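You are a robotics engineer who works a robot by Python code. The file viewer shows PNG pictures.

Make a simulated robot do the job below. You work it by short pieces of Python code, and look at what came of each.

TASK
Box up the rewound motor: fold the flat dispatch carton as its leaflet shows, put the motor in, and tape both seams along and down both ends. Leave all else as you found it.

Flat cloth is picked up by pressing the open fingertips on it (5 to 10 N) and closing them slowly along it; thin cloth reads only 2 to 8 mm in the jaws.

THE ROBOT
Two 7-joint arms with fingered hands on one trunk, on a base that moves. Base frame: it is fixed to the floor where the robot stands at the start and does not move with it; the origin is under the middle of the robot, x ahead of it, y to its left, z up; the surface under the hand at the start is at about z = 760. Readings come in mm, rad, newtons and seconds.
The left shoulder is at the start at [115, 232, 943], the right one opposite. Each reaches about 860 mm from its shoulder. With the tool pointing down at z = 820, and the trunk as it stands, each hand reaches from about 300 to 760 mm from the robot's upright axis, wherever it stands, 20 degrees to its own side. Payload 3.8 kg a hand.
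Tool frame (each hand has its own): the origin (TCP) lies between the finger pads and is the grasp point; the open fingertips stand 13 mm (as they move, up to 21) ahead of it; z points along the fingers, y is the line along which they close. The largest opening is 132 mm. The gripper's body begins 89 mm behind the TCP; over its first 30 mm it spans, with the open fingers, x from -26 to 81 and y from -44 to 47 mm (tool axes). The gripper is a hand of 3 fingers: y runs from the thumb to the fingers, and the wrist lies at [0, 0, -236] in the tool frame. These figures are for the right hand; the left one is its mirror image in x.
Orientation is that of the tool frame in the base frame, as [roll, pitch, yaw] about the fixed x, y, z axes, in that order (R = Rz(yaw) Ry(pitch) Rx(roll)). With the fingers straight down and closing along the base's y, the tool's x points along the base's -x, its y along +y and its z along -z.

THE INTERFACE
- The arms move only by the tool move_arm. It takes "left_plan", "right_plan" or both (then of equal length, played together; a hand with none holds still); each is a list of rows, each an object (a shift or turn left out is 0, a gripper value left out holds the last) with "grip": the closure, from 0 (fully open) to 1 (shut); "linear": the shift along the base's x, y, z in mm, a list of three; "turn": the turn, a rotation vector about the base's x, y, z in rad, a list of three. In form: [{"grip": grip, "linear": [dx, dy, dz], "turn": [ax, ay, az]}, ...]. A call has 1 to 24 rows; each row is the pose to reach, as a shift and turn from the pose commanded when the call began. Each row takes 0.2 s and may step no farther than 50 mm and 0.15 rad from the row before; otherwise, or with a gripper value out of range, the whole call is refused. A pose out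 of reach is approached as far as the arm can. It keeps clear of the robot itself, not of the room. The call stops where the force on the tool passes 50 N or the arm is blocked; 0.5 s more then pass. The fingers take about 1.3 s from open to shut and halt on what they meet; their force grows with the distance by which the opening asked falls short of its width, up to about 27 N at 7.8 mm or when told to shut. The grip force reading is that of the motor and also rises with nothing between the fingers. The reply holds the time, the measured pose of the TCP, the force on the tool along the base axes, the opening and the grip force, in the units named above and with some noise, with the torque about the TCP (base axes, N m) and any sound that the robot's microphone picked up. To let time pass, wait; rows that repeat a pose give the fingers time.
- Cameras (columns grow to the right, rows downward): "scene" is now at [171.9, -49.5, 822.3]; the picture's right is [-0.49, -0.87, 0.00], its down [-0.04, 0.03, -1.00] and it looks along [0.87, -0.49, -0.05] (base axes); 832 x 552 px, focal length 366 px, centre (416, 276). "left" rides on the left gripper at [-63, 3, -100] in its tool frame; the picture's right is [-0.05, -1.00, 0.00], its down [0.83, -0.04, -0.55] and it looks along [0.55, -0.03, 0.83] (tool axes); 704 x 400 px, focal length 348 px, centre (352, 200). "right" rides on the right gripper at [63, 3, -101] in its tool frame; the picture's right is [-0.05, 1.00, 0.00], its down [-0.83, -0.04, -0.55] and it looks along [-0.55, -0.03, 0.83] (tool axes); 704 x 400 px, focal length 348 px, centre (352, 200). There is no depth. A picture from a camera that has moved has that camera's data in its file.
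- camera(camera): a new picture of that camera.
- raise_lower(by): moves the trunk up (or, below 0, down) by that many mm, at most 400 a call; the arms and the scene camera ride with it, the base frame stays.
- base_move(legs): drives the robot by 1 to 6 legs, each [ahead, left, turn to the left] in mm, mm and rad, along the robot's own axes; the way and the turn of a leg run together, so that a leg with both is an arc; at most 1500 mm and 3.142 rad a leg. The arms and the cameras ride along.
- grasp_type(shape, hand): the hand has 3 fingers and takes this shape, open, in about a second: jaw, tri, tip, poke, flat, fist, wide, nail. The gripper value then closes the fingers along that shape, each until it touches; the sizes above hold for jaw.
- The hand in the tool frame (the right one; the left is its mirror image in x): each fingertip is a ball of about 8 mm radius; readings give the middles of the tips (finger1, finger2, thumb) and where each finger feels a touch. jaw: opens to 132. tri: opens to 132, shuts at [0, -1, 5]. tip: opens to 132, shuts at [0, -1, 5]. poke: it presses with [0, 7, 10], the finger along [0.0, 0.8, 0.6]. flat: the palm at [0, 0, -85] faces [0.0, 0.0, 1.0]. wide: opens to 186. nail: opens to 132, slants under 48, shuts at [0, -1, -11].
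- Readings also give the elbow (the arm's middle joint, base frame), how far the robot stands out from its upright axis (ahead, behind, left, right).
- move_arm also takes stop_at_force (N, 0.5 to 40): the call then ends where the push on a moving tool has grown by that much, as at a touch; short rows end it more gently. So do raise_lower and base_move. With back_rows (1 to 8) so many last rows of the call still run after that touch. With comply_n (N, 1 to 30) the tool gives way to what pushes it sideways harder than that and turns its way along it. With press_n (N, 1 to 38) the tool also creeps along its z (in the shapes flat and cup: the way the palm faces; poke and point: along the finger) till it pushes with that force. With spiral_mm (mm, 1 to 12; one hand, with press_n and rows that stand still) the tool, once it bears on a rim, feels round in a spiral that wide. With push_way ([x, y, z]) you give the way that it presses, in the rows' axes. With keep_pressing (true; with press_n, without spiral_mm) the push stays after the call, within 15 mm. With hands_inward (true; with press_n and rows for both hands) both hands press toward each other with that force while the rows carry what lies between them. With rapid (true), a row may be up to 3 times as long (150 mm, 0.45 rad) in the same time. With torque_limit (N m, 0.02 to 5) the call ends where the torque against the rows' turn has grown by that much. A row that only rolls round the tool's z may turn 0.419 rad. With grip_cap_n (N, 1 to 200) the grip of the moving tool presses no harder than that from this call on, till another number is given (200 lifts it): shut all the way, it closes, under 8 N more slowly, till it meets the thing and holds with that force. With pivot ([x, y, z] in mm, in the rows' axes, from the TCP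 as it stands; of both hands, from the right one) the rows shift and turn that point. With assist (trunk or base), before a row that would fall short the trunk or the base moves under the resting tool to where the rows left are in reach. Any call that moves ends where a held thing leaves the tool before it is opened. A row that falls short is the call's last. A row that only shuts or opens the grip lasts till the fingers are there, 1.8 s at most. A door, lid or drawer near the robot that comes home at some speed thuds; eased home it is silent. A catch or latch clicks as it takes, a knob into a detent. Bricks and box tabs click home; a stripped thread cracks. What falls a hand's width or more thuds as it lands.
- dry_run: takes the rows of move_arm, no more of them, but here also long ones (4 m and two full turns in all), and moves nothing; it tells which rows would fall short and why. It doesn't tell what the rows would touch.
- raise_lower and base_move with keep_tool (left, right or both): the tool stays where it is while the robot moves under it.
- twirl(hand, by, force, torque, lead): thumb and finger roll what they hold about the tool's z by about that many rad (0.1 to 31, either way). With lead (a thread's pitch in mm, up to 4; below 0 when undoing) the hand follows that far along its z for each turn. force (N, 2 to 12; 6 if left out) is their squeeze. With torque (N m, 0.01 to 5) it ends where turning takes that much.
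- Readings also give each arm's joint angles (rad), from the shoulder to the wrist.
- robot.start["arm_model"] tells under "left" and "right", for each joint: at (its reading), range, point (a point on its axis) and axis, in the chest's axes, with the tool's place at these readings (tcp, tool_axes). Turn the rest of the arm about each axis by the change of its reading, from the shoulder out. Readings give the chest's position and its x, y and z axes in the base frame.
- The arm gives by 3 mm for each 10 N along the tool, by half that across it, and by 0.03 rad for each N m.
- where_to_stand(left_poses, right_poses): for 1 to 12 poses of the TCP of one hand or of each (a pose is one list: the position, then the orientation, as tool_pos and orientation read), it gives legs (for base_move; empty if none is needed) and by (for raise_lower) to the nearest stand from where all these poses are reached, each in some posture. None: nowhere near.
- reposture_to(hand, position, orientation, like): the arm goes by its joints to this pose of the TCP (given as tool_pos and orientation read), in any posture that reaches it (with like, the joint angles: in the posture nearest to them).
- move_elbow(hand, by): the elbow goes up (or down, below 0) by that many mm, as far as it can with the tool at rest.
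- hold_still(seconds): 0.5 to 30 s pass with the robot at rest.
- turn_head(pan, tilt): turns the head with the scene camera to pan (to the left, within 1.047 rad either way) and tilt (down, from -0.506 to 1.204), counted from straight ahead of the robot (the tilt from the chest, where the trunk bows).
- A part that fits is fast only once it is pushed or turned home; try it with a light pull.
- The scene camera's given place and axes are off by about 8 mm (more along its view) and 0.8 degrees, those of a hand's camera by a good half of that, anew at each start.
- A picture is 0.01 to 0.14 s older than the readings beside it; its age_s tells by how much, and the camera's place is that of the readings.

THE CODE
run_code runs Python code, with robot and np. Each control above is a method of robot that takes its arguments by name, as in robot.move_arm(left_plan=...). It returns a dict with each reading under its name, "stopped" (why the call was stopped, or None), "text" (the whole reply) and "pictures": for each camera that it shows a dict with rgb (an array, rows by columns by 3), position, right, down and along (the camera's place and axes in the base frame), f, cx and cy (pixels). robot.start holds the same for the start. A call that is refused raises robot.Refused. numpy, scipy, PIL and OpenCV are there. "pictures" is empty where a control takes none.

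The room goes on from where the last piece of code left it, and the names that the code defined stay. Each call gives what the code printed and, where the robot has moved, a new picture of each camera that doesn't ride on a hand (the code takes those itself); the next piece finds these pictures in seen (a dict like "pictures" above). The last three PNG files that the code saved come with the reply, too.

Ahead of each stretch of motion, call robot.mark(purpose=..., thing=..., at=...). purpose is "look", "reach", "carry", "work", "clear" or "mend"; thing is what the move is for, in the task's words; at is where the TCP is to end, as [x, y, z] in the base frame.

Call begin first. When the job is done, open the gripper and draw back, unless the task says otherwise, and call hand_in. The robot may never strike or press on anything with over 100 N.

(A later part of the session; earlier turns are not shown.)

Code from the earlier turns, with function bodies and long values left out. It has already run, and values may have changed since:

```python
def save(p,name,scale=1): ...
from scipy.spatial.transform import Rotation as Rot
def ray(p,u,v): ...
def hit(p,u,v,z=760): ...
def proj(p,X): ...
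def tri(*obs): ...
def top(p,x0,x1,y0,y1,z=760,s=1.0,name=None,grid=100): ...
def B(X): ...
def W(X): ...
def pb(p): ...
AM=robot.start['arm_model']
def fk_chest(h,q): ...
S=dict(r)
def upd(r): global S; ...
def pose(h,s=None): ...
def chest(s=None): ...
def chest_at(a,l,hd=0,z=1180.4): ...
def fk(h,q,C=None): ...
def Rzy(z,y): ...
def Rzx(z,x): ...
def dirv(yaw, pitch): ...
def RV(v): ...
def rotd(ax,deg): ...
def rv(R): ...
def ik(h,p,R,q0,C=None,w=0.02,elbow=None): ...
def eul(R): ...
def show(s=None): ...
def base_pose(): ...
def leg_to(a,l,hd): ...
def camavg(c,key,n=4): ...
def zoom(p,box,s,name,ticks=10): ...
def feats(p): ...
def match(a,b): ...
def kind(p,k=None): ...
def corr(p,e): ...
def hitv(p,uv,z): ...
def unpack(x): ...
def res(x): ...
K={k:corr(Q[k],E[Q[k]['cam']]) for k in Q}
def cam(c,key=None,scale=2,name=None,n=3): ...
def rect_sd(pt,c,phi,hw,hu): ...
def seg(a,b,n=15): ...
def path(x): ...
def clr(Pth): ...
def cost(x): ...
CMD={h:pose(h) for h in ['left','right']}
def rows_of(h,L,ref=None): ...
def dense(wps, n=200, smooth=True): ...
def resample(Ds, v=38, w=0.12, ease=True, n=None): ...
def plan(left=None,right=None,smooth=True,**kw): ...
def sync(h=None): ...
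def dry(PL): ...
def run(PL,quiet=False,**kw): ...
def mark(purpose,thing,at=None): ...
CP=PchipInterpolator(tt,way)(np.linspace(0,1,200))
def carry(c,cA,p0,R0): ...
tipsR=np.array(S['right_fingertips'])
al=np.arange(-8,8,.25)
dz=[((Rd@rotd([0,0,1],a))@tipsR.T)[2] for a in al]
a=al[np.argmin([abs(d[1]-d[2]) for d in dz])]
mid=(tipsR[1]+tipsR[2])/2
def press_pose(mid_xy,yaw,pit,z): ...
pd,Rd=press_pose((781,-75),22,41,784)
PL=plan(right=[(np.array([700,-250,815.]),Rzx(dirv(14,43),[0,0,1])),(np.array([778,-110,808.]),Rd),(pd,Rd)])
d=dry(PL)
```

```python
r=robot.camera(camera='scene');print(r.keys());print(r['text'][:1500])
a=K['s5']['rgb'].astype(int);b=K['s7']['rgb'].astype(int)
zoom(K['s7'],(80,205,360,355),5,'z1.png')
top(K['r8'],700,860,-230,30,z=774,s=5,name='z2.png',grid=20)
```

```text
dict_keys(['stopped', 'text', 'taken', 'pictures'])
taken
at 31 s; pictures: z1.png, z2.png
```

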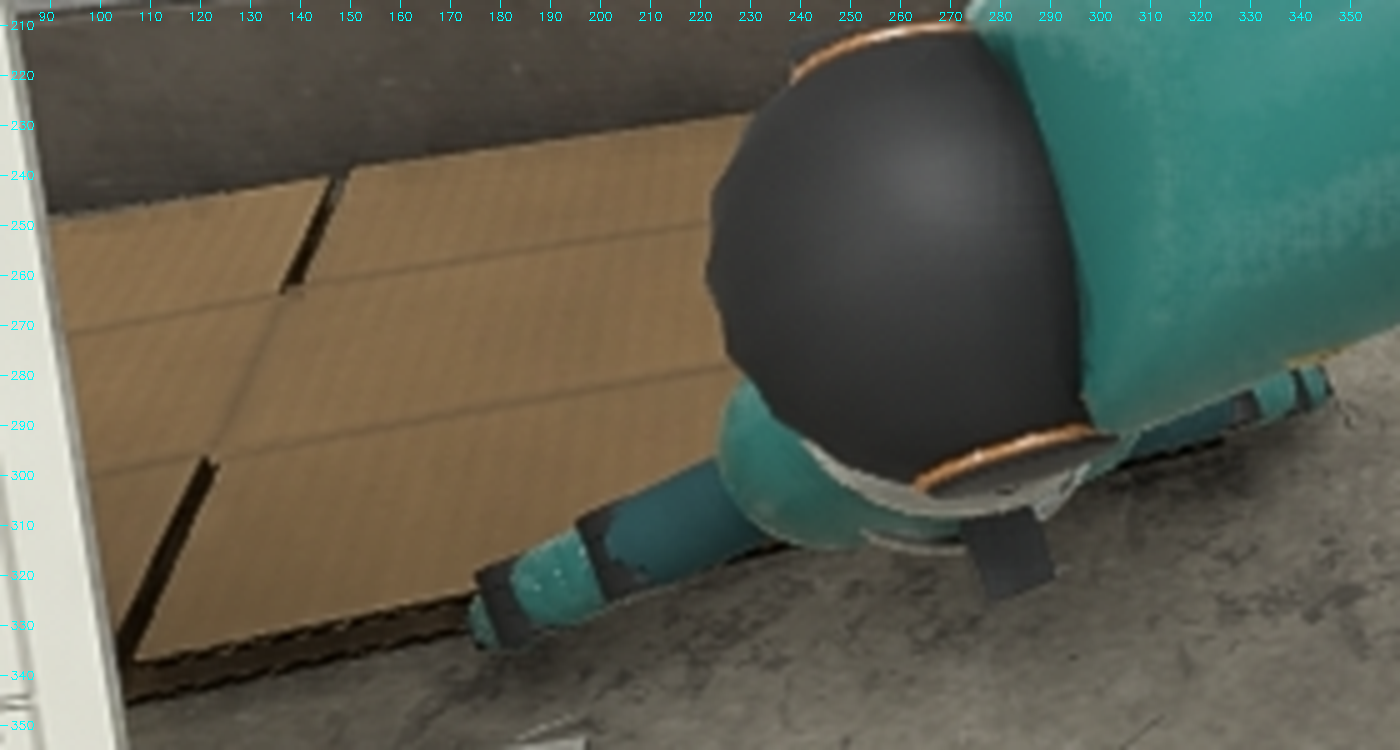

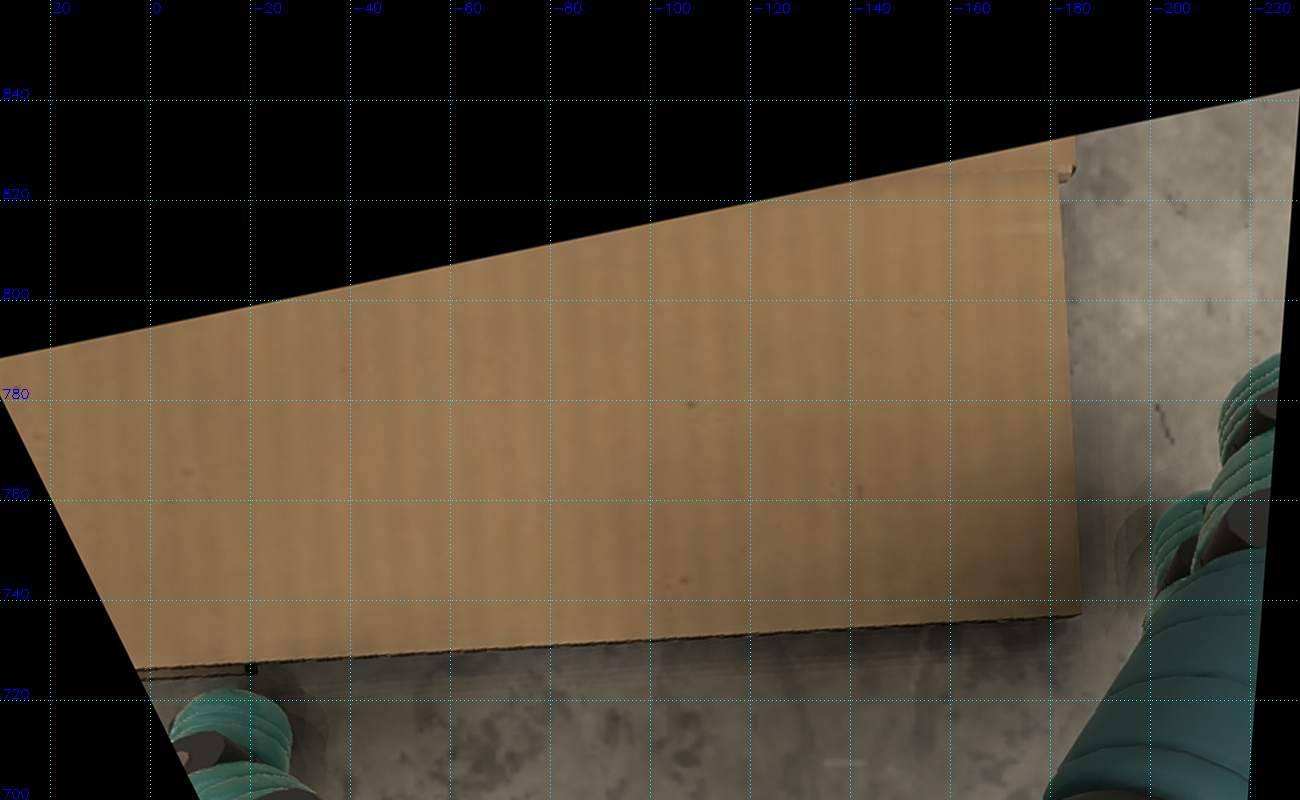

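```python
r=upd(robot.hold_still(seconds=0.5));show();sync('right')
Rc=rotd([0,0,1],3.6)
def flapR(alpha,beta,Rc=Rc):
    a,b=np.radians([alpha,beta]);n=np.array([np.sin(a),0,np.cos(a)]);d=np.array([np.cos(a),0,-np.sin(a)])
    return Rc@Rzy(np.cos(b)*d+np.sin(b)*np.array([0,1,0]),n)
Rs=flapR(40,22);print(Rs)
thumb=np.array([0,-31,9.])
ball=np.array([712,-104,782.])
ps=ball-Rs@thumb
print(ps,ps+Rs@[63,3,-101],ps-236*Rs[:,2])
p0,R0=CMD['right']
Rm=RV(0.35*rv(Rs@R0.T))@R0
PL=plan(right=[(p0+[-22,-8,45],Rm,0.5),(ps+[-8,-5,12],RV(0.9*rv(Rs@R0.T))@R0,0.75),(ps,Rs,0.75)],w=0.14)
dry(PL)
```

```text
t 31.1 stopped: None
left p [ 536.6 -132.8 1253.3] z [ 0.  0. -1.] y [-0.01  1.    0.  ] F [-0.1 -0.7  0.5] T [-0.01 -0.   -0.01] w 131.9 gf 0.0
   q [ 2.14  0.55 -1.1   1.13 -1.22  1.98 -0.4 ] elbow [ 407.  103. 1360.]
right p [ 749.5 -110.8  765.3] z [ 0.75  0.14 -0.65] y [ 0.23 -0.97  0.05] F [ 0.6 -0.5 -0.5] T [-0.02 -0.03 -0.05] w 184.6 gf 0.2
   q [ 1.32  0.29 -1.62  1.03 -2.76  0.75 -0.07] elbow [ 424. -360. 1066.]
  >> left_mean force: [-0.2, -0.21, -0.22]
  >> right_mean force: [0.23, 0.0, -0.4]
  >> right_still pressing with: 7
[[-0.345  0.642  0.685]
 [ 0.907  0.04   0.418]
 [ 0.241  0.766 -0.596]]
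[ 725.719 -106.515  811.111] [636.713 -91.497 888.773] [ 563.979 -205.273  951.763]
DRY 12 rows: right hand would fall short: row 6, 7, 8, 9, 10, 11, 12 (row 6: joint 5 at its end (1 is at the shoulder); short by 4.0 mm and 0.122 rad; another posture of the arm reaches the last pose; with assist the robot looks for a place from which the rows are in reach)
right fingertips at the last pose, as now bent (base frame): [[693.0, -366.0, 898.0], [693.0, -388.0, 890.0], [566.0, -340.0, 740.0]]
at 31 s; pictures: scene
```

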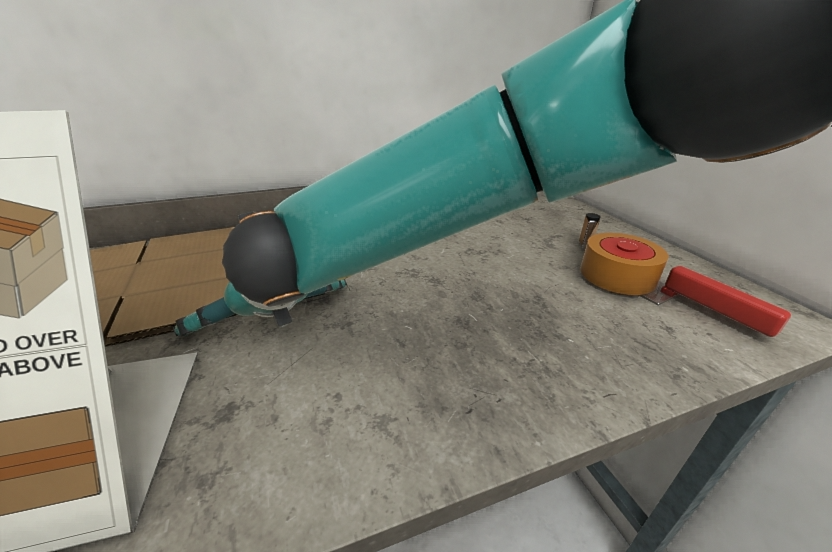

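```python
def rotax(a,t):
    K_=np.array([[0,-a[2],a[1]],[a[2],0,-a[0]],[-a[1],a[0],0]]);return np.eye(3)+np.sin(t)*K_+(1-np.cos(t))*K_@K_
ZERO={h:fk_chest(h,np.zeros(7)) for h in AM}
def fkq(h,q,C):
    p0,R0,pt,ax=ZERO[h];R=C[1].copy();t=C[0].copy();pts=np.zeros((7,3));axs=np.zeros((7,3));Rs=[]
    for i in range(7):
        pts[i]=R@pt[i]+t;axs[i]=R@ax[i];Ri=rotax(ax[i],q[i]);t=R@(pt[i]-Ri@pt[i])+t;R=R@Ri;Rs.append(R)
    return R@p0+t,R@R0,pts,axs,Rs
def sweep(h,p,R,C=None,j3s=np.arange(-2.4,1.01,0.2)):
    # for each j3: solve j1,j2,j4 for the wrist place, then both wrist branches
    C=C or chest();wr=p-236.3*R[:,2];out=[];lim=np.array(AM[h]['range']);x=np.array([1.2,0.6,1.3])
    for j3 in j3s:
        for it in range(30):
            q=np.array([x[0],x[1],j3,x[2],0,0,0]);_,_,pts,axs,Rs=fkq(h,q,C);e=wr-pts[5]
            if np.linalg.norm(e)<0.2:break
            J=np.stack([np.cross(axs[i],pts[5]-pts[i]) for i in (0,1,3)],1)
            dx=np.linalg.solve(J.T@J+100*np.eye(3),J.T@e);x=x+dx*min(1,0.4/np.abs(dx).max());x[2]=np.clip(x[2],0.28,2.7)
        if np.linalg.norm(e)>1: x=np.array([1.2,0.6,1.3]);continue
        if ((q<lim[:,0])|(q>lim[:,1]))[:4].any(): continue
        M=Rs[3].T@R@ZERO[h][1].T
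        a,b,c=Rot.from_matrix(M).as_euler('ZYZ');sg=ZERO[h][3][4][2]
        wrap=lambda t:(t+np.pi)%(2*np.pi)-np.pi
        for A1,B1,C1 in ((a,b,c),(a+np.pi,-b,c+np.pi)):
            q2=q.copy();q2[4]=wrap(A1*sg);q2[5]=-B1;q2[6]=wrap(C1*sg)
            m=np.minimum(q2-lim[:,0],lim[:,1]-q2).min()
            out.append((q2,pts[3].copy(),m))
    return out
def rep(h,p,R,C=None,step=1,**k):
    o=sweep(h,np.asarray(p,float),R,C,**k)
    if not o: print('   none');return o
    neg=[x for x in o if x[0][5]<0];pos=[x for x in o if x[0][5]>=0]
    for x,y in list(zip(neg,pos))[::step]: print('   q',x[0][:4].round(2),'el',x[1].round(0),'| B1',x[0][4:].round(2),'ok' if x[2]>0.05 else '--','| B2',y[0][4:].round(2),'ok' if y[2]>0.05 else '--')
    return o
print('scoop');rep('right',ps,Rs,step=2)
print('dragged');rep('right',[560,-420,810],rotd([0,0,1],-25)@Rs,step=2)
print('upright');rep('right',[600,-400,1000],Rzy([0.37,0.2,-0.9],[0,-1,0]),step=2);
```

```text
scoop
   q [ 1.78  0.31 -2.4   1.31] el [ 449. -333. 1197.] | B1 [-0.14 -0.47  2.95] ok | B2 [ 3.    0.47 -0.19] --
   q [ 1.57  0.47 -2.    1.32] el [ 445. -395. 1150.] | B1 [ 0.1  -0.47  2.28] ok | B2 [-3.04  0.47 -0.86] --
   q [ 1.33  0.53 -1.6   1.33] el [ 426. -432. 1090.] | B1 [ 0.29 -0.52  1.71] ok | B2 [-2.85  0.52 -1.44] --
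   q [ 1.09  0.49 -1.2   1.32] el [ 394. -440. 1026.] | B1 [ 0.38 -0.62  1.22] ok | B2 [-2.76  0.62 -1.92] ok
   q [ 0.87  0.34 -0.8   1.31] el [ 353. -417.  965.] | B1 [ 0.37 -0.73  0.78] ok | B2 [-2.77  0.73 -2.36] ok
   q [ 0.71  0.09 -0.4   1.31] el [ 310. -361.  922.] | B1 [ 0.29 -0.83  0.35] ok | B2 [-2.85  0.83 -2.79] --
   q [ 0.65 -0.2   0.    1.3 ] el [ 278. -284.  915.] | B1 [ 0.16 -0.9  -0.06] ok | B2 [-2.98  0.9   3.08] --
dragged
   q [ 1.56  1.15 -2.4   2.12] el [ 359. -591. 1209.] | B1 [-0.37 -1.03  2.74] ok | B2 [ 2.77  1.03 -0.4 ] ok
   q [ 1.26  1.29 -2.    2.13] el [ 310. -632. 1173.] | B1 [-0.31 -0.94  2.45] ok | B2 [ 2.83  0.94 -0.69] --
   q [ 0.94  1.34 -1.6   2.14] el [ 270. -653. 1137.] | B1 [-0.24 -0.89  2.2 ] ok | B2 [ 2.9   0.89 -0.94] --
   q [ 0.63  1.31 -1.2   2.14] el [ 231. -661. 1097.] | B1 [-0.14 -0.85  1.95] ok | B2 [ 3.    0.85 -1.19] --
   q [ 0.33  1.18 -0.8   2.12] el [ 185. -656. 1044.] | B1 [-0.02 -0.83  1.62] ok | B2 [ 3.12  0.83 -1.52] --
   q [ 0.08  0.89 -0.4   2.11] el [ 128. -614.  966.] | B1 [ 0.14 -0.85  1.11] ok | B2 [-3.    0.85 -2.03] --
   q [-0.03  0.36  0.    2.1 ] el [  85. -485.  877.] | B1 [ 0.3  -0.98  0.39] ok | B2 [-2.84  0.98 -2.75] --
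   q [ 0.08 -0.19  0.4   2.11] el [ 113. -321.  860.] | B1 [ 0.32 -1.17 -0.26] ok | B2 [-2.83  1.17  2.88] --
upright
   q [ 2.29  1.34 -2.4   1.95] el [ 295. -587. 1366.] | B1 [ 1.85 -0.57  2.31] ok | B2 [-1.29  0.57 -0.83] ok
   q [ 2.01  1.45 -2.    1.96] el [ 290. -617. 1320.] | B1 [ 1.69 -0.76  2.38] ok | B2 [-1.45  0.76 -0.77] ok
   q [ 1.69  1.49 -1.6   1.96] el [ 288. -634. 1280.] | B1 [ 1.61 -0.91  2.39] ok | B2 [-1.53  0.91 -0.75] ok
   q [ 1.38  1.46 -1.2   1.96] el [ 287. -643. 1239.] | B1 [ 1.54 -1.06  2.39] ok | B2 [-1.6   1.06 -0.75] ok
   q [ 1.09  1.37 -0.8   1.95] el [ 290. -646. 1187.] | B1 [ 1.45 -1.25  2.38] ok | B2 [-1.69  1.25 -0.76] ok
   q [ 0.85  1.15 -0.4   1.94] el [ 299. -629. 1109.] | B1 [ 1.29 -1.53  2.32] ok | B2 [-1.85  1.53 -0.82] ok
   q [0.76 0.72 0.   1.93] el [ 321. -552. 1009.] | B1 [ 0.96 -1.95  2.12] ok | B2 [-2.18  1.95 -1.02] ok
   q [0.85 0.21 0.4  1.94] el [ 354. -407.  964.] | B1 [ 0.32 -2.29  1.59] -- | B2 [-2.82  2.29 -1.55] --
   q [ 1.09 -0.15  0.8   1.95] el [ 375. -287. 1002.] | B1 [-0.37 -2.28  0.97] -- | B2 [ 2.77  2.28 -2.17] --
at 31 s; pictures: none, as the robot has not moved
```

```python
p0,R0=CMD['right']
mark("mend","flat carton",ps)
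run(plan(right=[(p0+[-45,-60,75],R0,0.75)]),quiet=True)
print(S['right_fingertips'],S['right_gripper_width'])
pp=ps+[-25,-45,45]
o=sweep('right',pp,Rs,j3s=[-1.4]);q=[x for x in o if x[0][5]<0][0][0];print(q)
q0=np.array(S['right_joint angles'])
for s_ in np.linspace(0,1,6):
    P_,R_,pts,_,_=fkq('right',q0+(q-q0)*s_,chest());print(P_.round(0),(P_+R_@[80,0,-101]).round(0))
```

```text
[[11.3, 55.8, 5.2], [-12.2, 57.3, 5.7], [-0.3, -66.3, 4.5]] 109.0
[ 1.228  0.735 -1.4    1.614  0.376 -0.65   1.484]
[ 703. -171.  839.] [ 677. -170.  965.]
[ 609. -106.  798.] [ 647. -183.  894.]
[567. -38. 849.] [ 589. -165.  860.]
[610. -20. 918.] [ 548. -127.  878.]
[684. -70. 924.] [ 559. -104.  921.]
[ 701. -152.  856.] [ 604. -121.  936.]
at 33 s; pictures: scene
```

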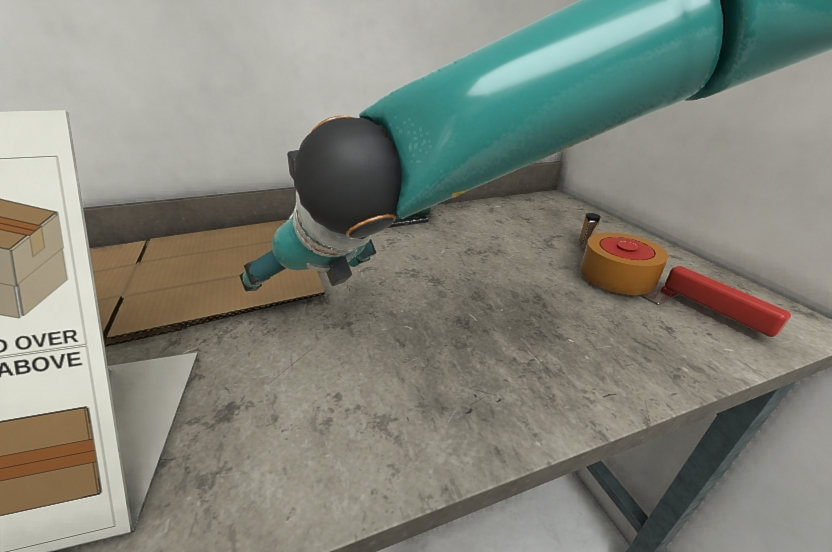

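```python
def jpath(h,q0,q1,n=7):
    for s_ in np.linspace(0,1,n):
        P_,R_,pts,_,_=fkq(h,q0+(q1-q0)*s_,chest());print('  ',P_.round(0),'wrist',pts[5].round(0),'el',pts[3].round(0))
p0,R0=CMD['right']
pa=np.array([720,-340,900.]);Ra=Rzx(dirv(20,42),[0,0,1])
pp=np.array([690,-270,890.])
qa=[x for x in sweep('right',pa,Ra,j3s=[-1.4]) if x[0][5]>0][0][0];print(qa)
q=[x for x in sweep('right',pp,Rs,j3s=[-1.4]) if x[0][5]<0][0][0];print(q)
jpath('right',qa,q)
PL=plan(right=[(pa,Ra)]);d=dry(PL)
if 'short' not in d['text']:
    run(PL)
    q0=np.array(S['right_joint angles']);jpath('right',q0,q)
    if q0[4]<0 and q0[4]>-2.88:
        r=upd(robot.reposture_to(hand='right',position=W(pp).tolist(),orientation=eul(Rs),like=q.tolist()));show();sync('right')
        print(S['right_fingertips'])
        cam('right','r9')
```

```text
[ 1.265  1.132 -1.4    1.712 -2.417  0.591 -0.562]
[ 1.208  1.08  -1.4    1.792  0.501 -0.494  1.384]
   [ 720. -340.  900.] wrist [ 555. -400. 1058.] el [ 353. -595. 1161.]
   [ 675. -273.  894.] wrist [ 551. -395. 1053.] el [ 354. -594. 1157.]
   [ 656. -222.  922.] wrist [ 546. -389. 1049.] el [ 354. -593. 1154.]
   [ 664. -202.  956.] wrist [ 542. -384. 1044.] el [ 355. -592. 1150.]
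   [ 689. -213.  967.] wrist [ 537. -379. 1039.] el [ 355. -591. 1147.]
   [ 706. -242.  943.] wrist [ 533. -374. 1035.] el [ 356. -589. 1143.]
   [ 690. -270.  890.] wrist [ 528. -369. 1031.] el [ 356. -588. 1139.]
DRY 7 rows: every row is in reach
right fingertips at the last pose, as now bent (base frame): [[564.0, -604.0, 903.0], [548.0, -604.0, 885.0], [556.0, -535.0, 894.0]]
t 35.5 stopped: None
left p [ 536.8 -132.7 1253. ] z [ 0.  0. -1.] y [-0.01  1.    0.  ] F [-0.2  0.5  0.6] T [-0.02  0.    0.01] w 131.9 gf 0.0
   q [ 2.14  0.55 -1.1   1.13 -1.22  1.98 -0.4 ] elbow [ 406.  102. 1361.]
right p [ 720.8 -338.5  899.5] z [ 0.7   0.25 -0.67] y [ 0.34 -0.94  0.  ] F [-0.9  0.7 -0.1] T [ 0.01 -0.01  0.03] w 46.6 gf 0.1
   q [ 1.47  1.13 -1.7   1.71 -2.51  0.5  -0.32] elbow [ 367. -581. 1201.]
  >> right joints allow a turn about the tool's z of: [4.887, -3.316]
   [ 720. -338.  899.] wrist [ 555. -397. 1058.] el [ 368. -581. 1201.]
   [ 675. -278.  886.] wrist [ 551. -391. 1052.] el [ 367. -582. 1191.]
   [ 655. -227.  910.] wrist [ 547. -386. 1047.] el [ 366. -583. 1181.]
   [ 664. -205.  943.] wrist [ 542. -381. 1042.] el [ 364. -584. 1170.]
   [ 689. -214.  958.] wrist [ 537. -376. 1038.] el [ 362. -586. 1160.]
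   [ 706. -243.  939.] wrist [ 533. -372. 1034.] el [ 359. -587. 1150.]
   [ 690. -270.  890.] wrist [ 528. -369. 1031.] el [ 356. -588. 1140.]
t 40.0 stopped: None
left p [ 536.7 -132.7 1253.1] z [ 0.  0. -1.] y [-0.01  1.    0.  ] F [ 0.2 -0.2 -0.1] T [-0.04  0.03  0.05] w 131.9 gf 0.0
   q [ 2.13  0.55 -1.1   1.13 -1.22  1.98 -0.4 ] elbow [ 405.  105. 1362.]
right p [ 690.6 -270.3  890.6] z [ 0.69  0.42 -0.6 ] y [0.64 0.04 0.77] F [0.  1.4 0.2] T [-0.01  0.03 -0.03] w 46.6 gf 0.0
   q [ 1.19  1.08 -1.38  1.79  0.51 -0.5   1.37] elbow [ 356. -590. 1135.]
[[12.4, 31.6, 5.3], [-12.4, 30.8, 6.3], [0.2, -33.1, 3.6]]
at 40 s; pictures: scene, right.png
```

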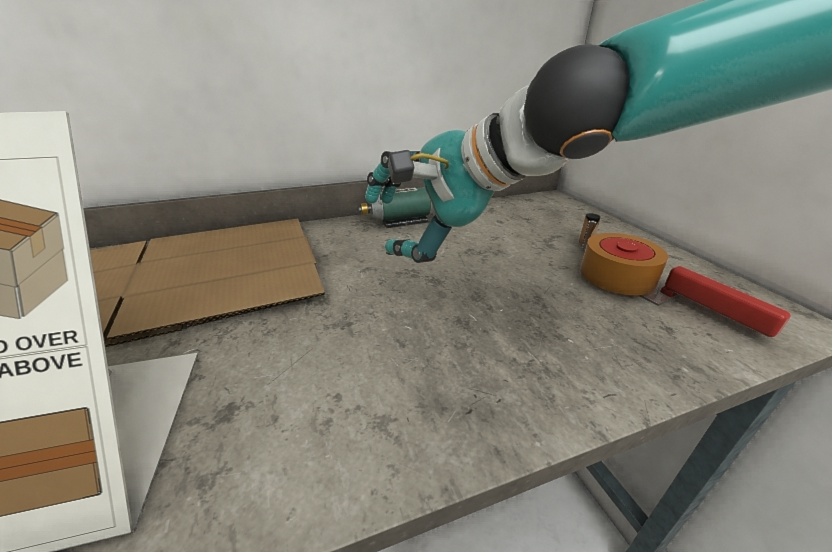

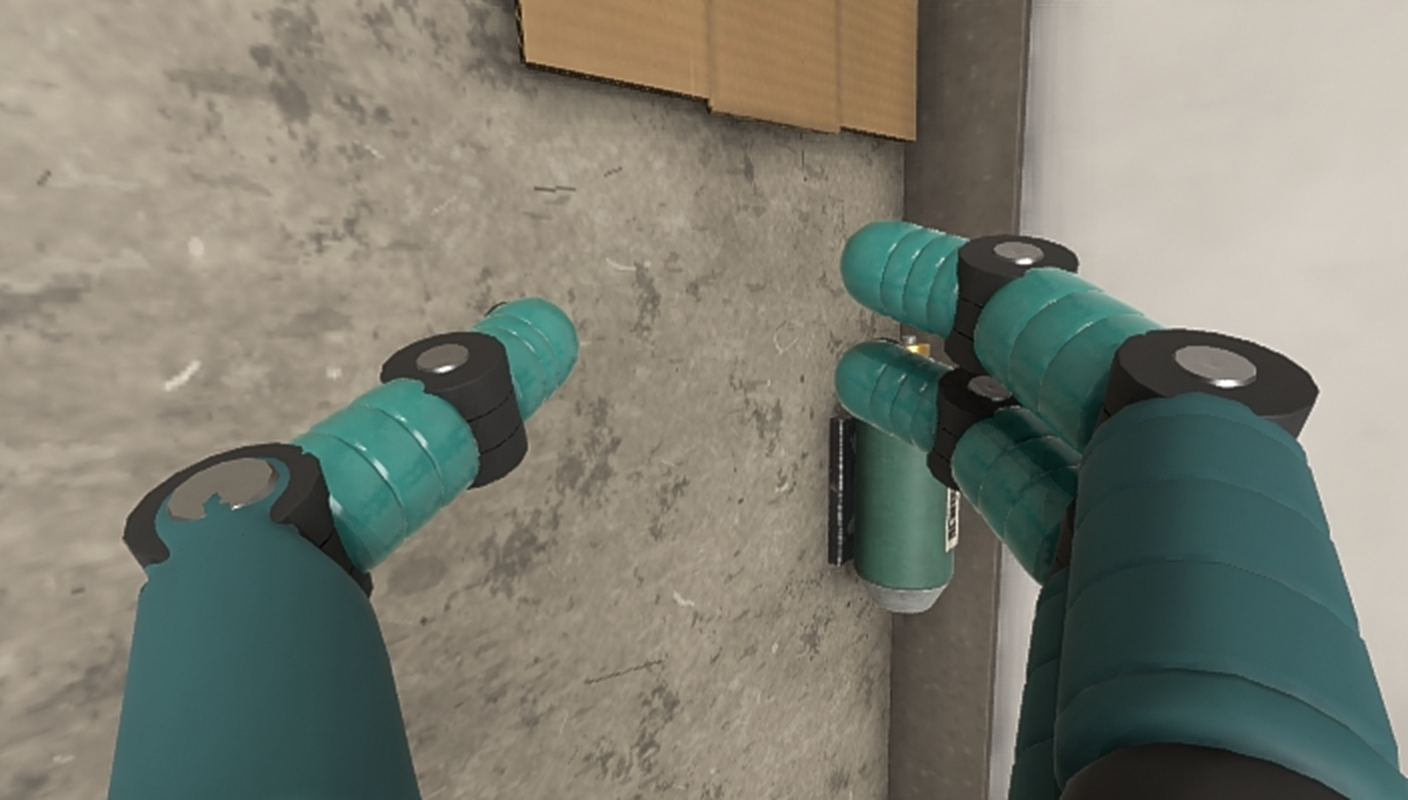

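```python
def tool_pt(p,u,v,x,ps):
    o,d=ray(p,u,v);o=ps[1].T@(o-ps[0]);d=ps[1].T@d;return o+d*(x-o[0])/d[0]
def cam_tool(p,ps):
    q=dict(p);q['position']=ps[1].T@(p['position']-ps[0])
    for k in ['right','down','along']: q[k]=ps[1].T@p[k]
    return q
CT=cam_tool(K['r9'],pose('right'));print({k:v for k,v in CT.items() if k!='rgb'})
def tp(u,v,x):
    o,d=ray(CT,u,v);return (o+d*(x-o[0])/d[0]).round(1)
print('w46 thumb tip proj',proj(CT,[0.2,-33.1,3.6]),'DIP',tp(221.5,179,9),'PIP',tp(112,244,11),'finger DIP',tp(509.5,126.5,21),'PIP',tp(607.5,182.5,23))
print('open thumb DIP',tp(118,185,9),'PIP',tp(95,250,11),'finger DIP',tp(609,128.5,21),'PIP',tp(649.5,190.5,23))
print('NR',hit(K['r9'],263,31,773),'notch',hit(K['r9'],356,56,772),'FR',hit(K['r9'],457.5,70,772))
```

```text
{'position': array([  58.659,    1.421, -106.829]), 'right': array([-0.057,  0.998, -0.   ]), 'down': array([-0.829, -0.048, -0.557]), 'along': array([-0.556, -0.032,  0.83 ]), 'f': 348.1, 'cx': 352.0, 'cy': 200.0, 'age_s': 0.05, 'cam': 'right'}
w46 thumb tip proj [265.466 168.243] DIP [  9.  -39.9 -18.3] PIP [ 11.  -54.2 -48.6] finger DIP [ 21.   41.2 -19.2] PIP [ 23.   46.5 -51.9]
open thumb DIP [  9.  -70.8 -18.8] PIP [ 11.  -57.  -50.3] finger DIP [ 21.   64.3 -23.8] PIP [ 23.   51.8 -55.1]
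NR [ 737.632 -190.314  773.   ] notch [ 829.296 -189.368  772.   ] FR [1021.681 -172.553  772.   ]
at 40 s; pictures: none, as the robot has not moved
```

```python
thumb=np.array([0.2,-33.1,3.6])
w_=Rc[:,0];u_=Rc[:,1]
E0=np.array([733.6,-104,768.7])-8*w_     # ball centre at contact
def bp(dw,dz): return (E0+dw*w_+[0,0,dz]-Rs@thumb,Rs)
PL=plan(right=[(bp(-22,35)[0]+[0,-45,0],Rs),bp(-12,8),bp(-7,0)],v=35);d=dry(PL)
mark("reach","flat carton's top flap",bp(0,0)[0])
run(PL)
cam('right','r10',name='r10.png')
print('ball',pose('right')[0]+pose('right')[1]@np.array(S['right_fingertips'][2]))
mark("work","flat carton's top flap",bp(20,24)[0])
r=run({'right':[bp(-2,0),bp(2,0.5),bp(6,4),bp(10,9),bp(14,15),bp(18,21)]},stop_at_force=8)
print('ball',pose('right')[0]+pose('right')[1]@np.array(S['right_fingertips'][2]))
cam('right','r11');cam('scene','s8')
```

```text
DRY 8 rows: every row is in reach
right fingertips at the last pose, as now bent (base frame): [[675.0, -353.0, 819.0], [675.0, -376.0, 813.0], [635.0, -352.0, 768.0]]
t 42.1 stopped: None
left p [ 536.4 -132.8 1253.2] z [ 0.  0. -1.] y [-0.01  1.    0.  ] F [ 0.6 -0.5  0.9] T [-0.    0.01 -0.02] w 131.9 gf 0.1
   q [ 2.14  0.55 -1.1   1.13 -1.22  1.98 -0.4 ] elbow [ 405.  105. 1362.]
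right p [ 737.  -105.2  797.3] z [ 0.69  0.42 -0.59] y [0.64 0.04 0.77] F [-0.1 -0.3  1.4] T [-0.01  0.02 -0.03] w 46.1 gf 0.0
   q [ 1.17  0.47 -1.36  1.22  0.35 -0.52  1.38] elbow [ 409. -429. 1042.]
  >> right_touch: [-, -, [-5.5, -35.2, 13.6]]
  >> right joints allow a turn about the tool's z of: [3.142, -6.109]
ball [ 719.32  -104.703  770.735]
t 44.0 stopped: None
left p [ 538.  -132.2 1253.8] z [ 0.  0. -1.] y [-0.01  1.    0.  ] F [-0.1  0.5  0.7] T [ 0.01 -0.02  0.02] w 131.9 gf 0.0
   q [ 2.14  0.55 -1.1   1.13 -1.22  1.98 -0.4 ] elbow [ 405.  105. 1362.]
right p [ 759.1 -101.7  816.7] z [ 0.68  0.42 -0.6 ] y [0.64 0.04 0.76] F [-4.8  0.8 -1.1] T [0.03 0.19 0.01] w 48.9 gf 0.1
   q [ 1.25  0.46 -1.39  1.14  0.49 -0.48  1.31] elbow [ 416. -418. 1064.]
  >> right_touch: [-, -, [-5.6, -40.2, 14.4]]
  >> right joints allow a turn about the tool's z of: [3.142, -6.283]
ball [ 738.913 -101.933  786.218]
at 44 s; pictures: scene, r10.png, right.png, scene.png
```

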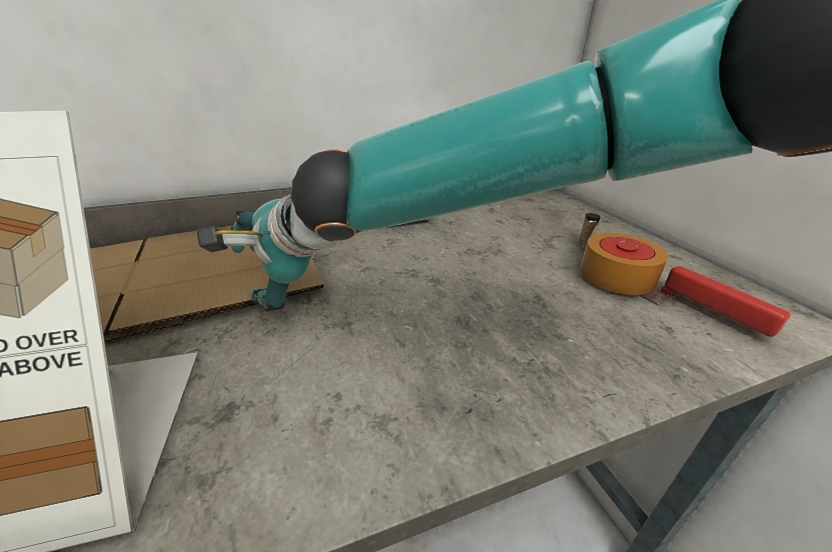

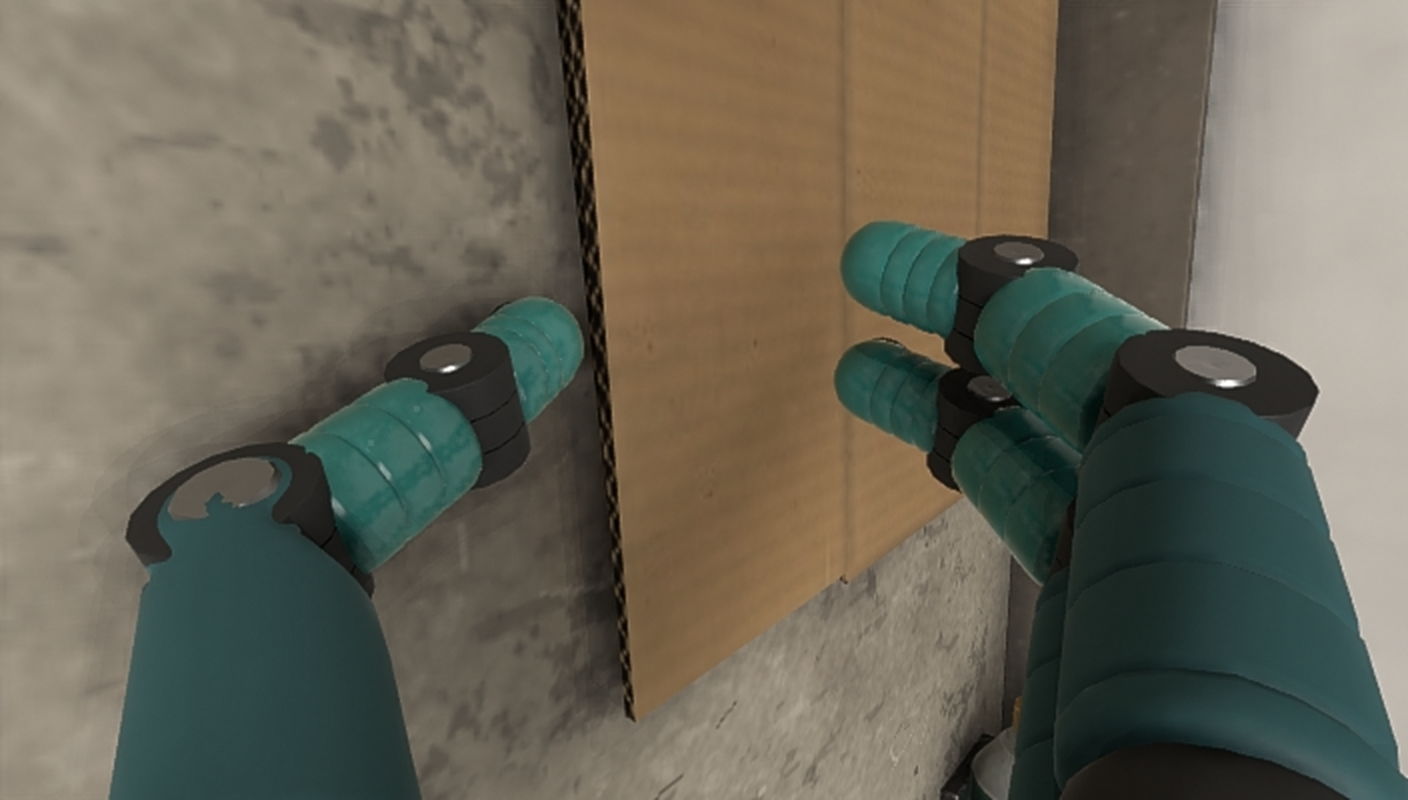

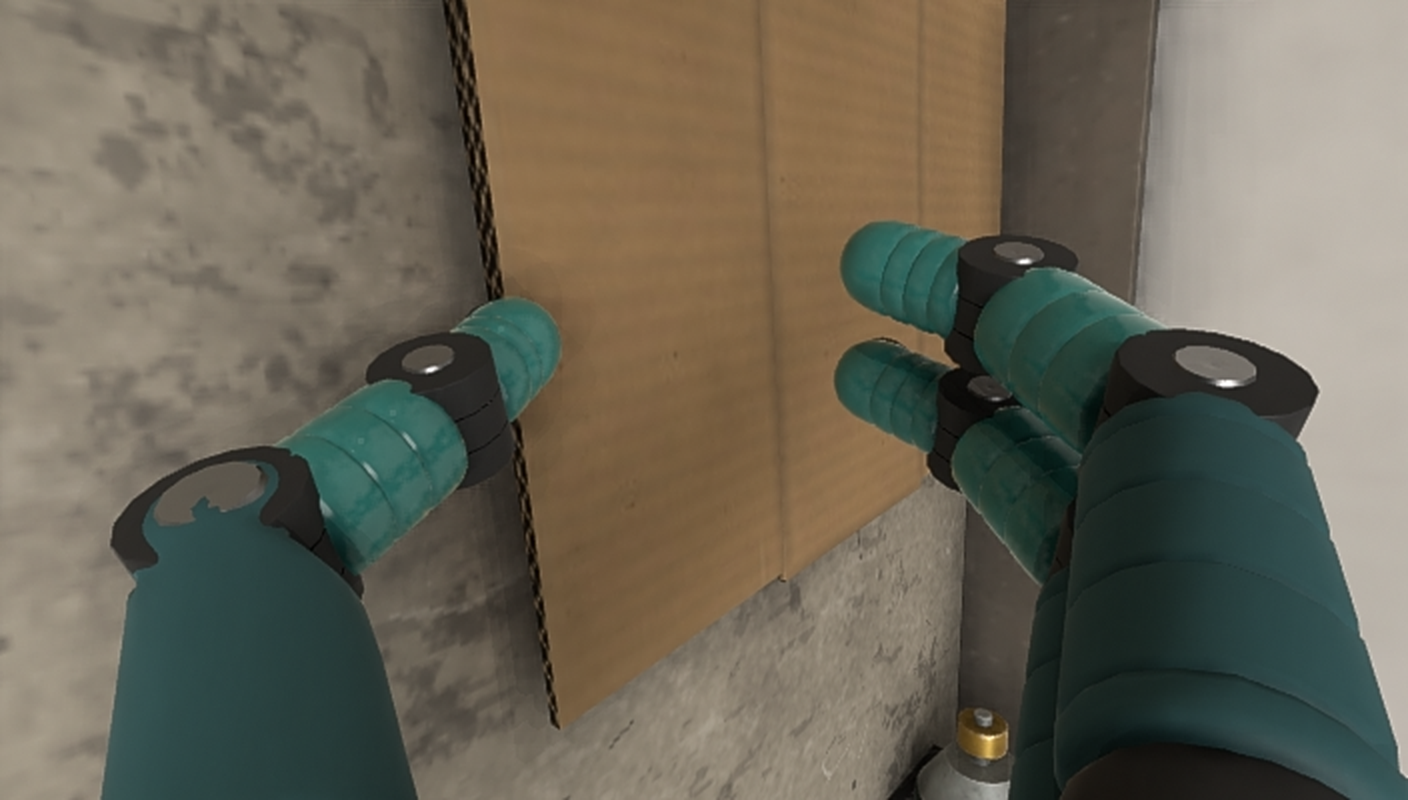

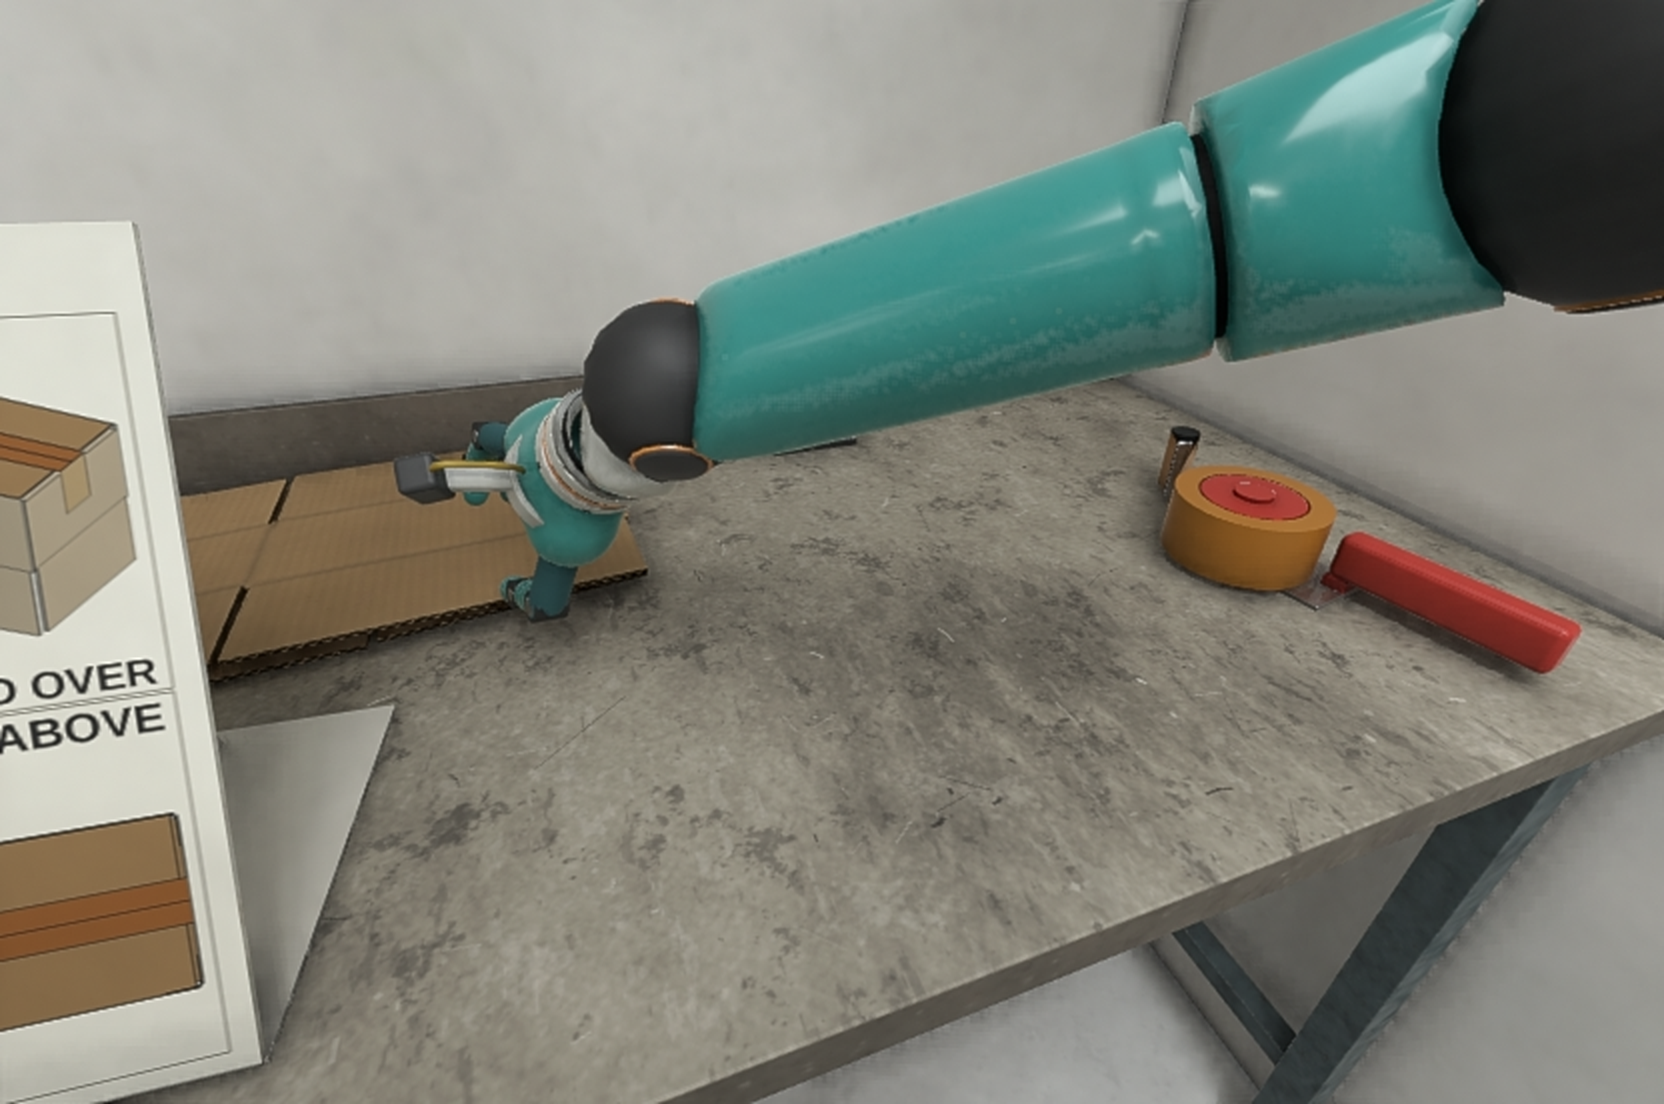

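```python
sync('right')
def ballpos(): return pose('right')[0]+pose('right')[1]@np.array(S['right_fingertips'][2])
def bq(b,R=Rs): return (np.array(b,float)-R@thumb,R)
mark("mend","flat carton's top flap",bq([737,-103,770.5])[0])
r=run({'right':[bq([734,-103,784]),bq([732,-103,775]),bq([733,-103,770.3]),bq([735.5,-103,770.3])]},quiet=True)
print(ballpos(),B(S['right_force']))
r=run({'right':[bq([737.5,-103,770.3]),bq([739.5,-103,770.3]),bq([741,-103,770.3]),bq([741,-103,770.3])]},stop_at_force=12)
print(ballpos());cam('right','r12')
```

```text
[ 741.162 -103.924  778.115] [-2.767 -2.01   9.6  ]
t 46.6 stopped: None
left p [ 537.3 -133.3 1253.5] z [ 0.  0. -1.] y [-0.01  1.    0.  ] F [ 0.2 -0.2  0.4] T [-0.01  0.03  0.01] w 131.9 gf 0.0
   q [ 2.13  0.55 -1.1   1.13 -1.22  1.98 -0.4 ] elbow [ 408.  103. 1359.]
right p [ 760.6 -104.1  805.4] z [ 0.68  0.42 -0.59] y [0.64 0.04 0.77] F [-4.5 -1.8 15.2] T [-0.06  0.29  0.  ] w 45.6 gf 0.1
   q [ 1.25  0.44 -1.42  1.1   0.48 -0.44  1.34] elbow [ 418. -412. 1060.]
  >> right_touch: [-, -, [-5.2, -33.7, 12.9]]
  >> right joints allow a turn about the tool's z of: [3.142, -6.283]
[ 742.785 -103.362  779.004]
at 47 s; pictures: scene, right.png
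```

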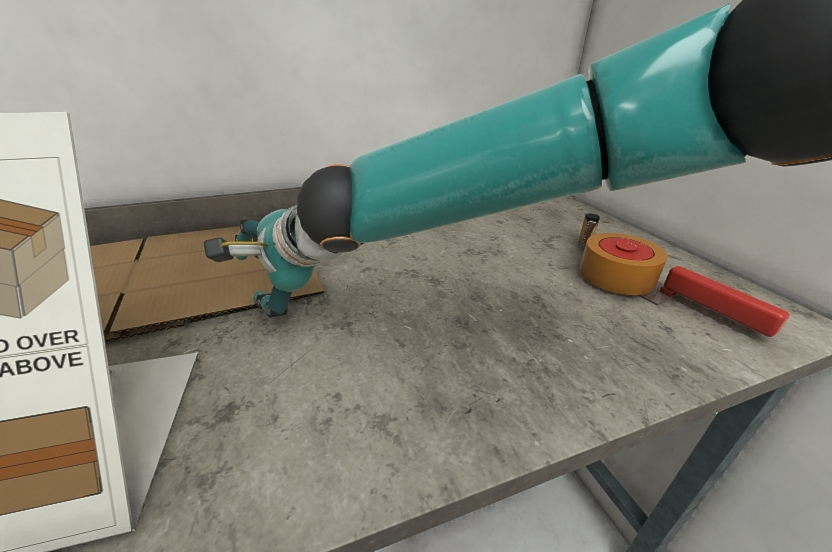

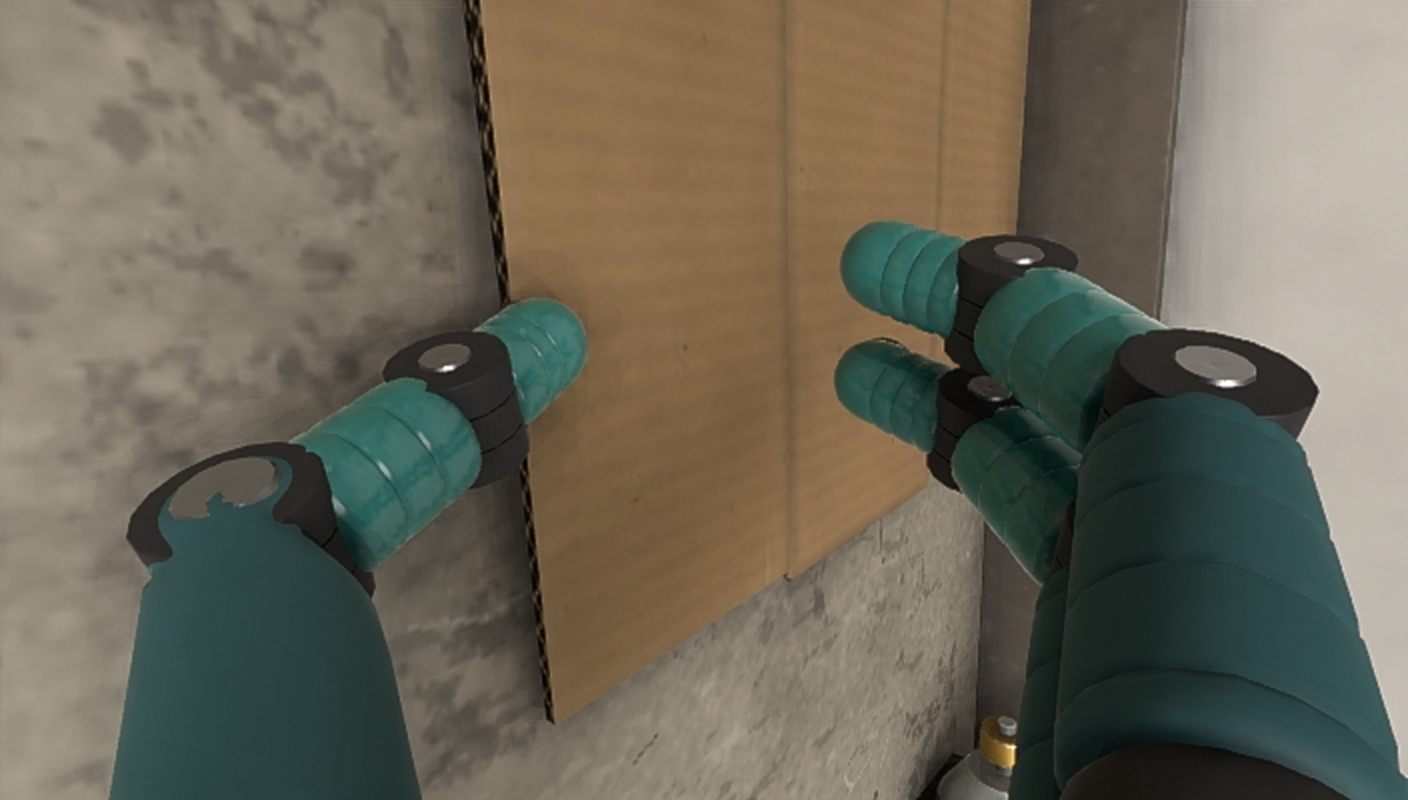

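```python
CMD['right']=(CMD['right'][0]+bp(18,21)[0]-np.array([759.1,-101.7,816.7]),CMD['right'][1])
print(CMD['right'][0],pose('right')[0])
for z in (767,769,772):
    print(z,[hit(K['r12'],u,v,z).round(1).tolist() for u,v in [(240.5,0),(253,130),(277,361),(396,289)]])
for z in (773,776,779):
    print(z,[hit(K['r11'],u,v,z).round(1).tolist() for u,v in [(233,0),(250,130),(279.5,363.5),(393,290)]])
print([hit(K['r10'],u,v,773).round(1).tolist() for u,v in [(290,0),(300,130),(318,360),(424,291)]])
zoom(K['r10'],(220,100,340,380),4,'z1.png');zoom(K['r11'],(200,100,320,380),4,'z2.png')
```

```text
[ 763.152 -105.376  798.207] [ 760.557 -104.099  805.4  ]
767 [[744.3, -42.8, 767.0], [746.7, -88.2, 767.0], [753.0, -187.5, 767.0], [845.2, -184.3, 767.0]]
769 [[743.0, -43.7, 769.0], [745.4, -88.4, 769.0], [751.6, -186.0, 769.0], [842.2, -182.8, 769.0]]
772 [[741.1, -45.0, 772.0], [743.5, -88.5, 772.0], [749.4, -183.6, 772.0], [837.7, -180.5, 772.0]]
773 [[742.3, -40.1, 773.0], [746.5, -86.6, 773.0], [755.6, -192.0, 773.0], [846.4, -186.2, 773.0]]
776 [[740.5, -41.4, 776.0], [744.6, -86.8, 776.0], [753.4, -189.6, 776.0], [842.1, -183.9, 776.0]]
779 [[738.7, -42.7, 779.0], [742.7, -86.9, 779.0], [751.3, -187.2, 779.0], [837.7, -181.7, 779.0]]
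[[730.0, -46.8, 773.0], [732.6, -91.3, 773.0], [738.5, -188.4, 773.0], [828.9, -187.3, 773.0]]
at 47 s; pictures: z1.png, z2.png
```

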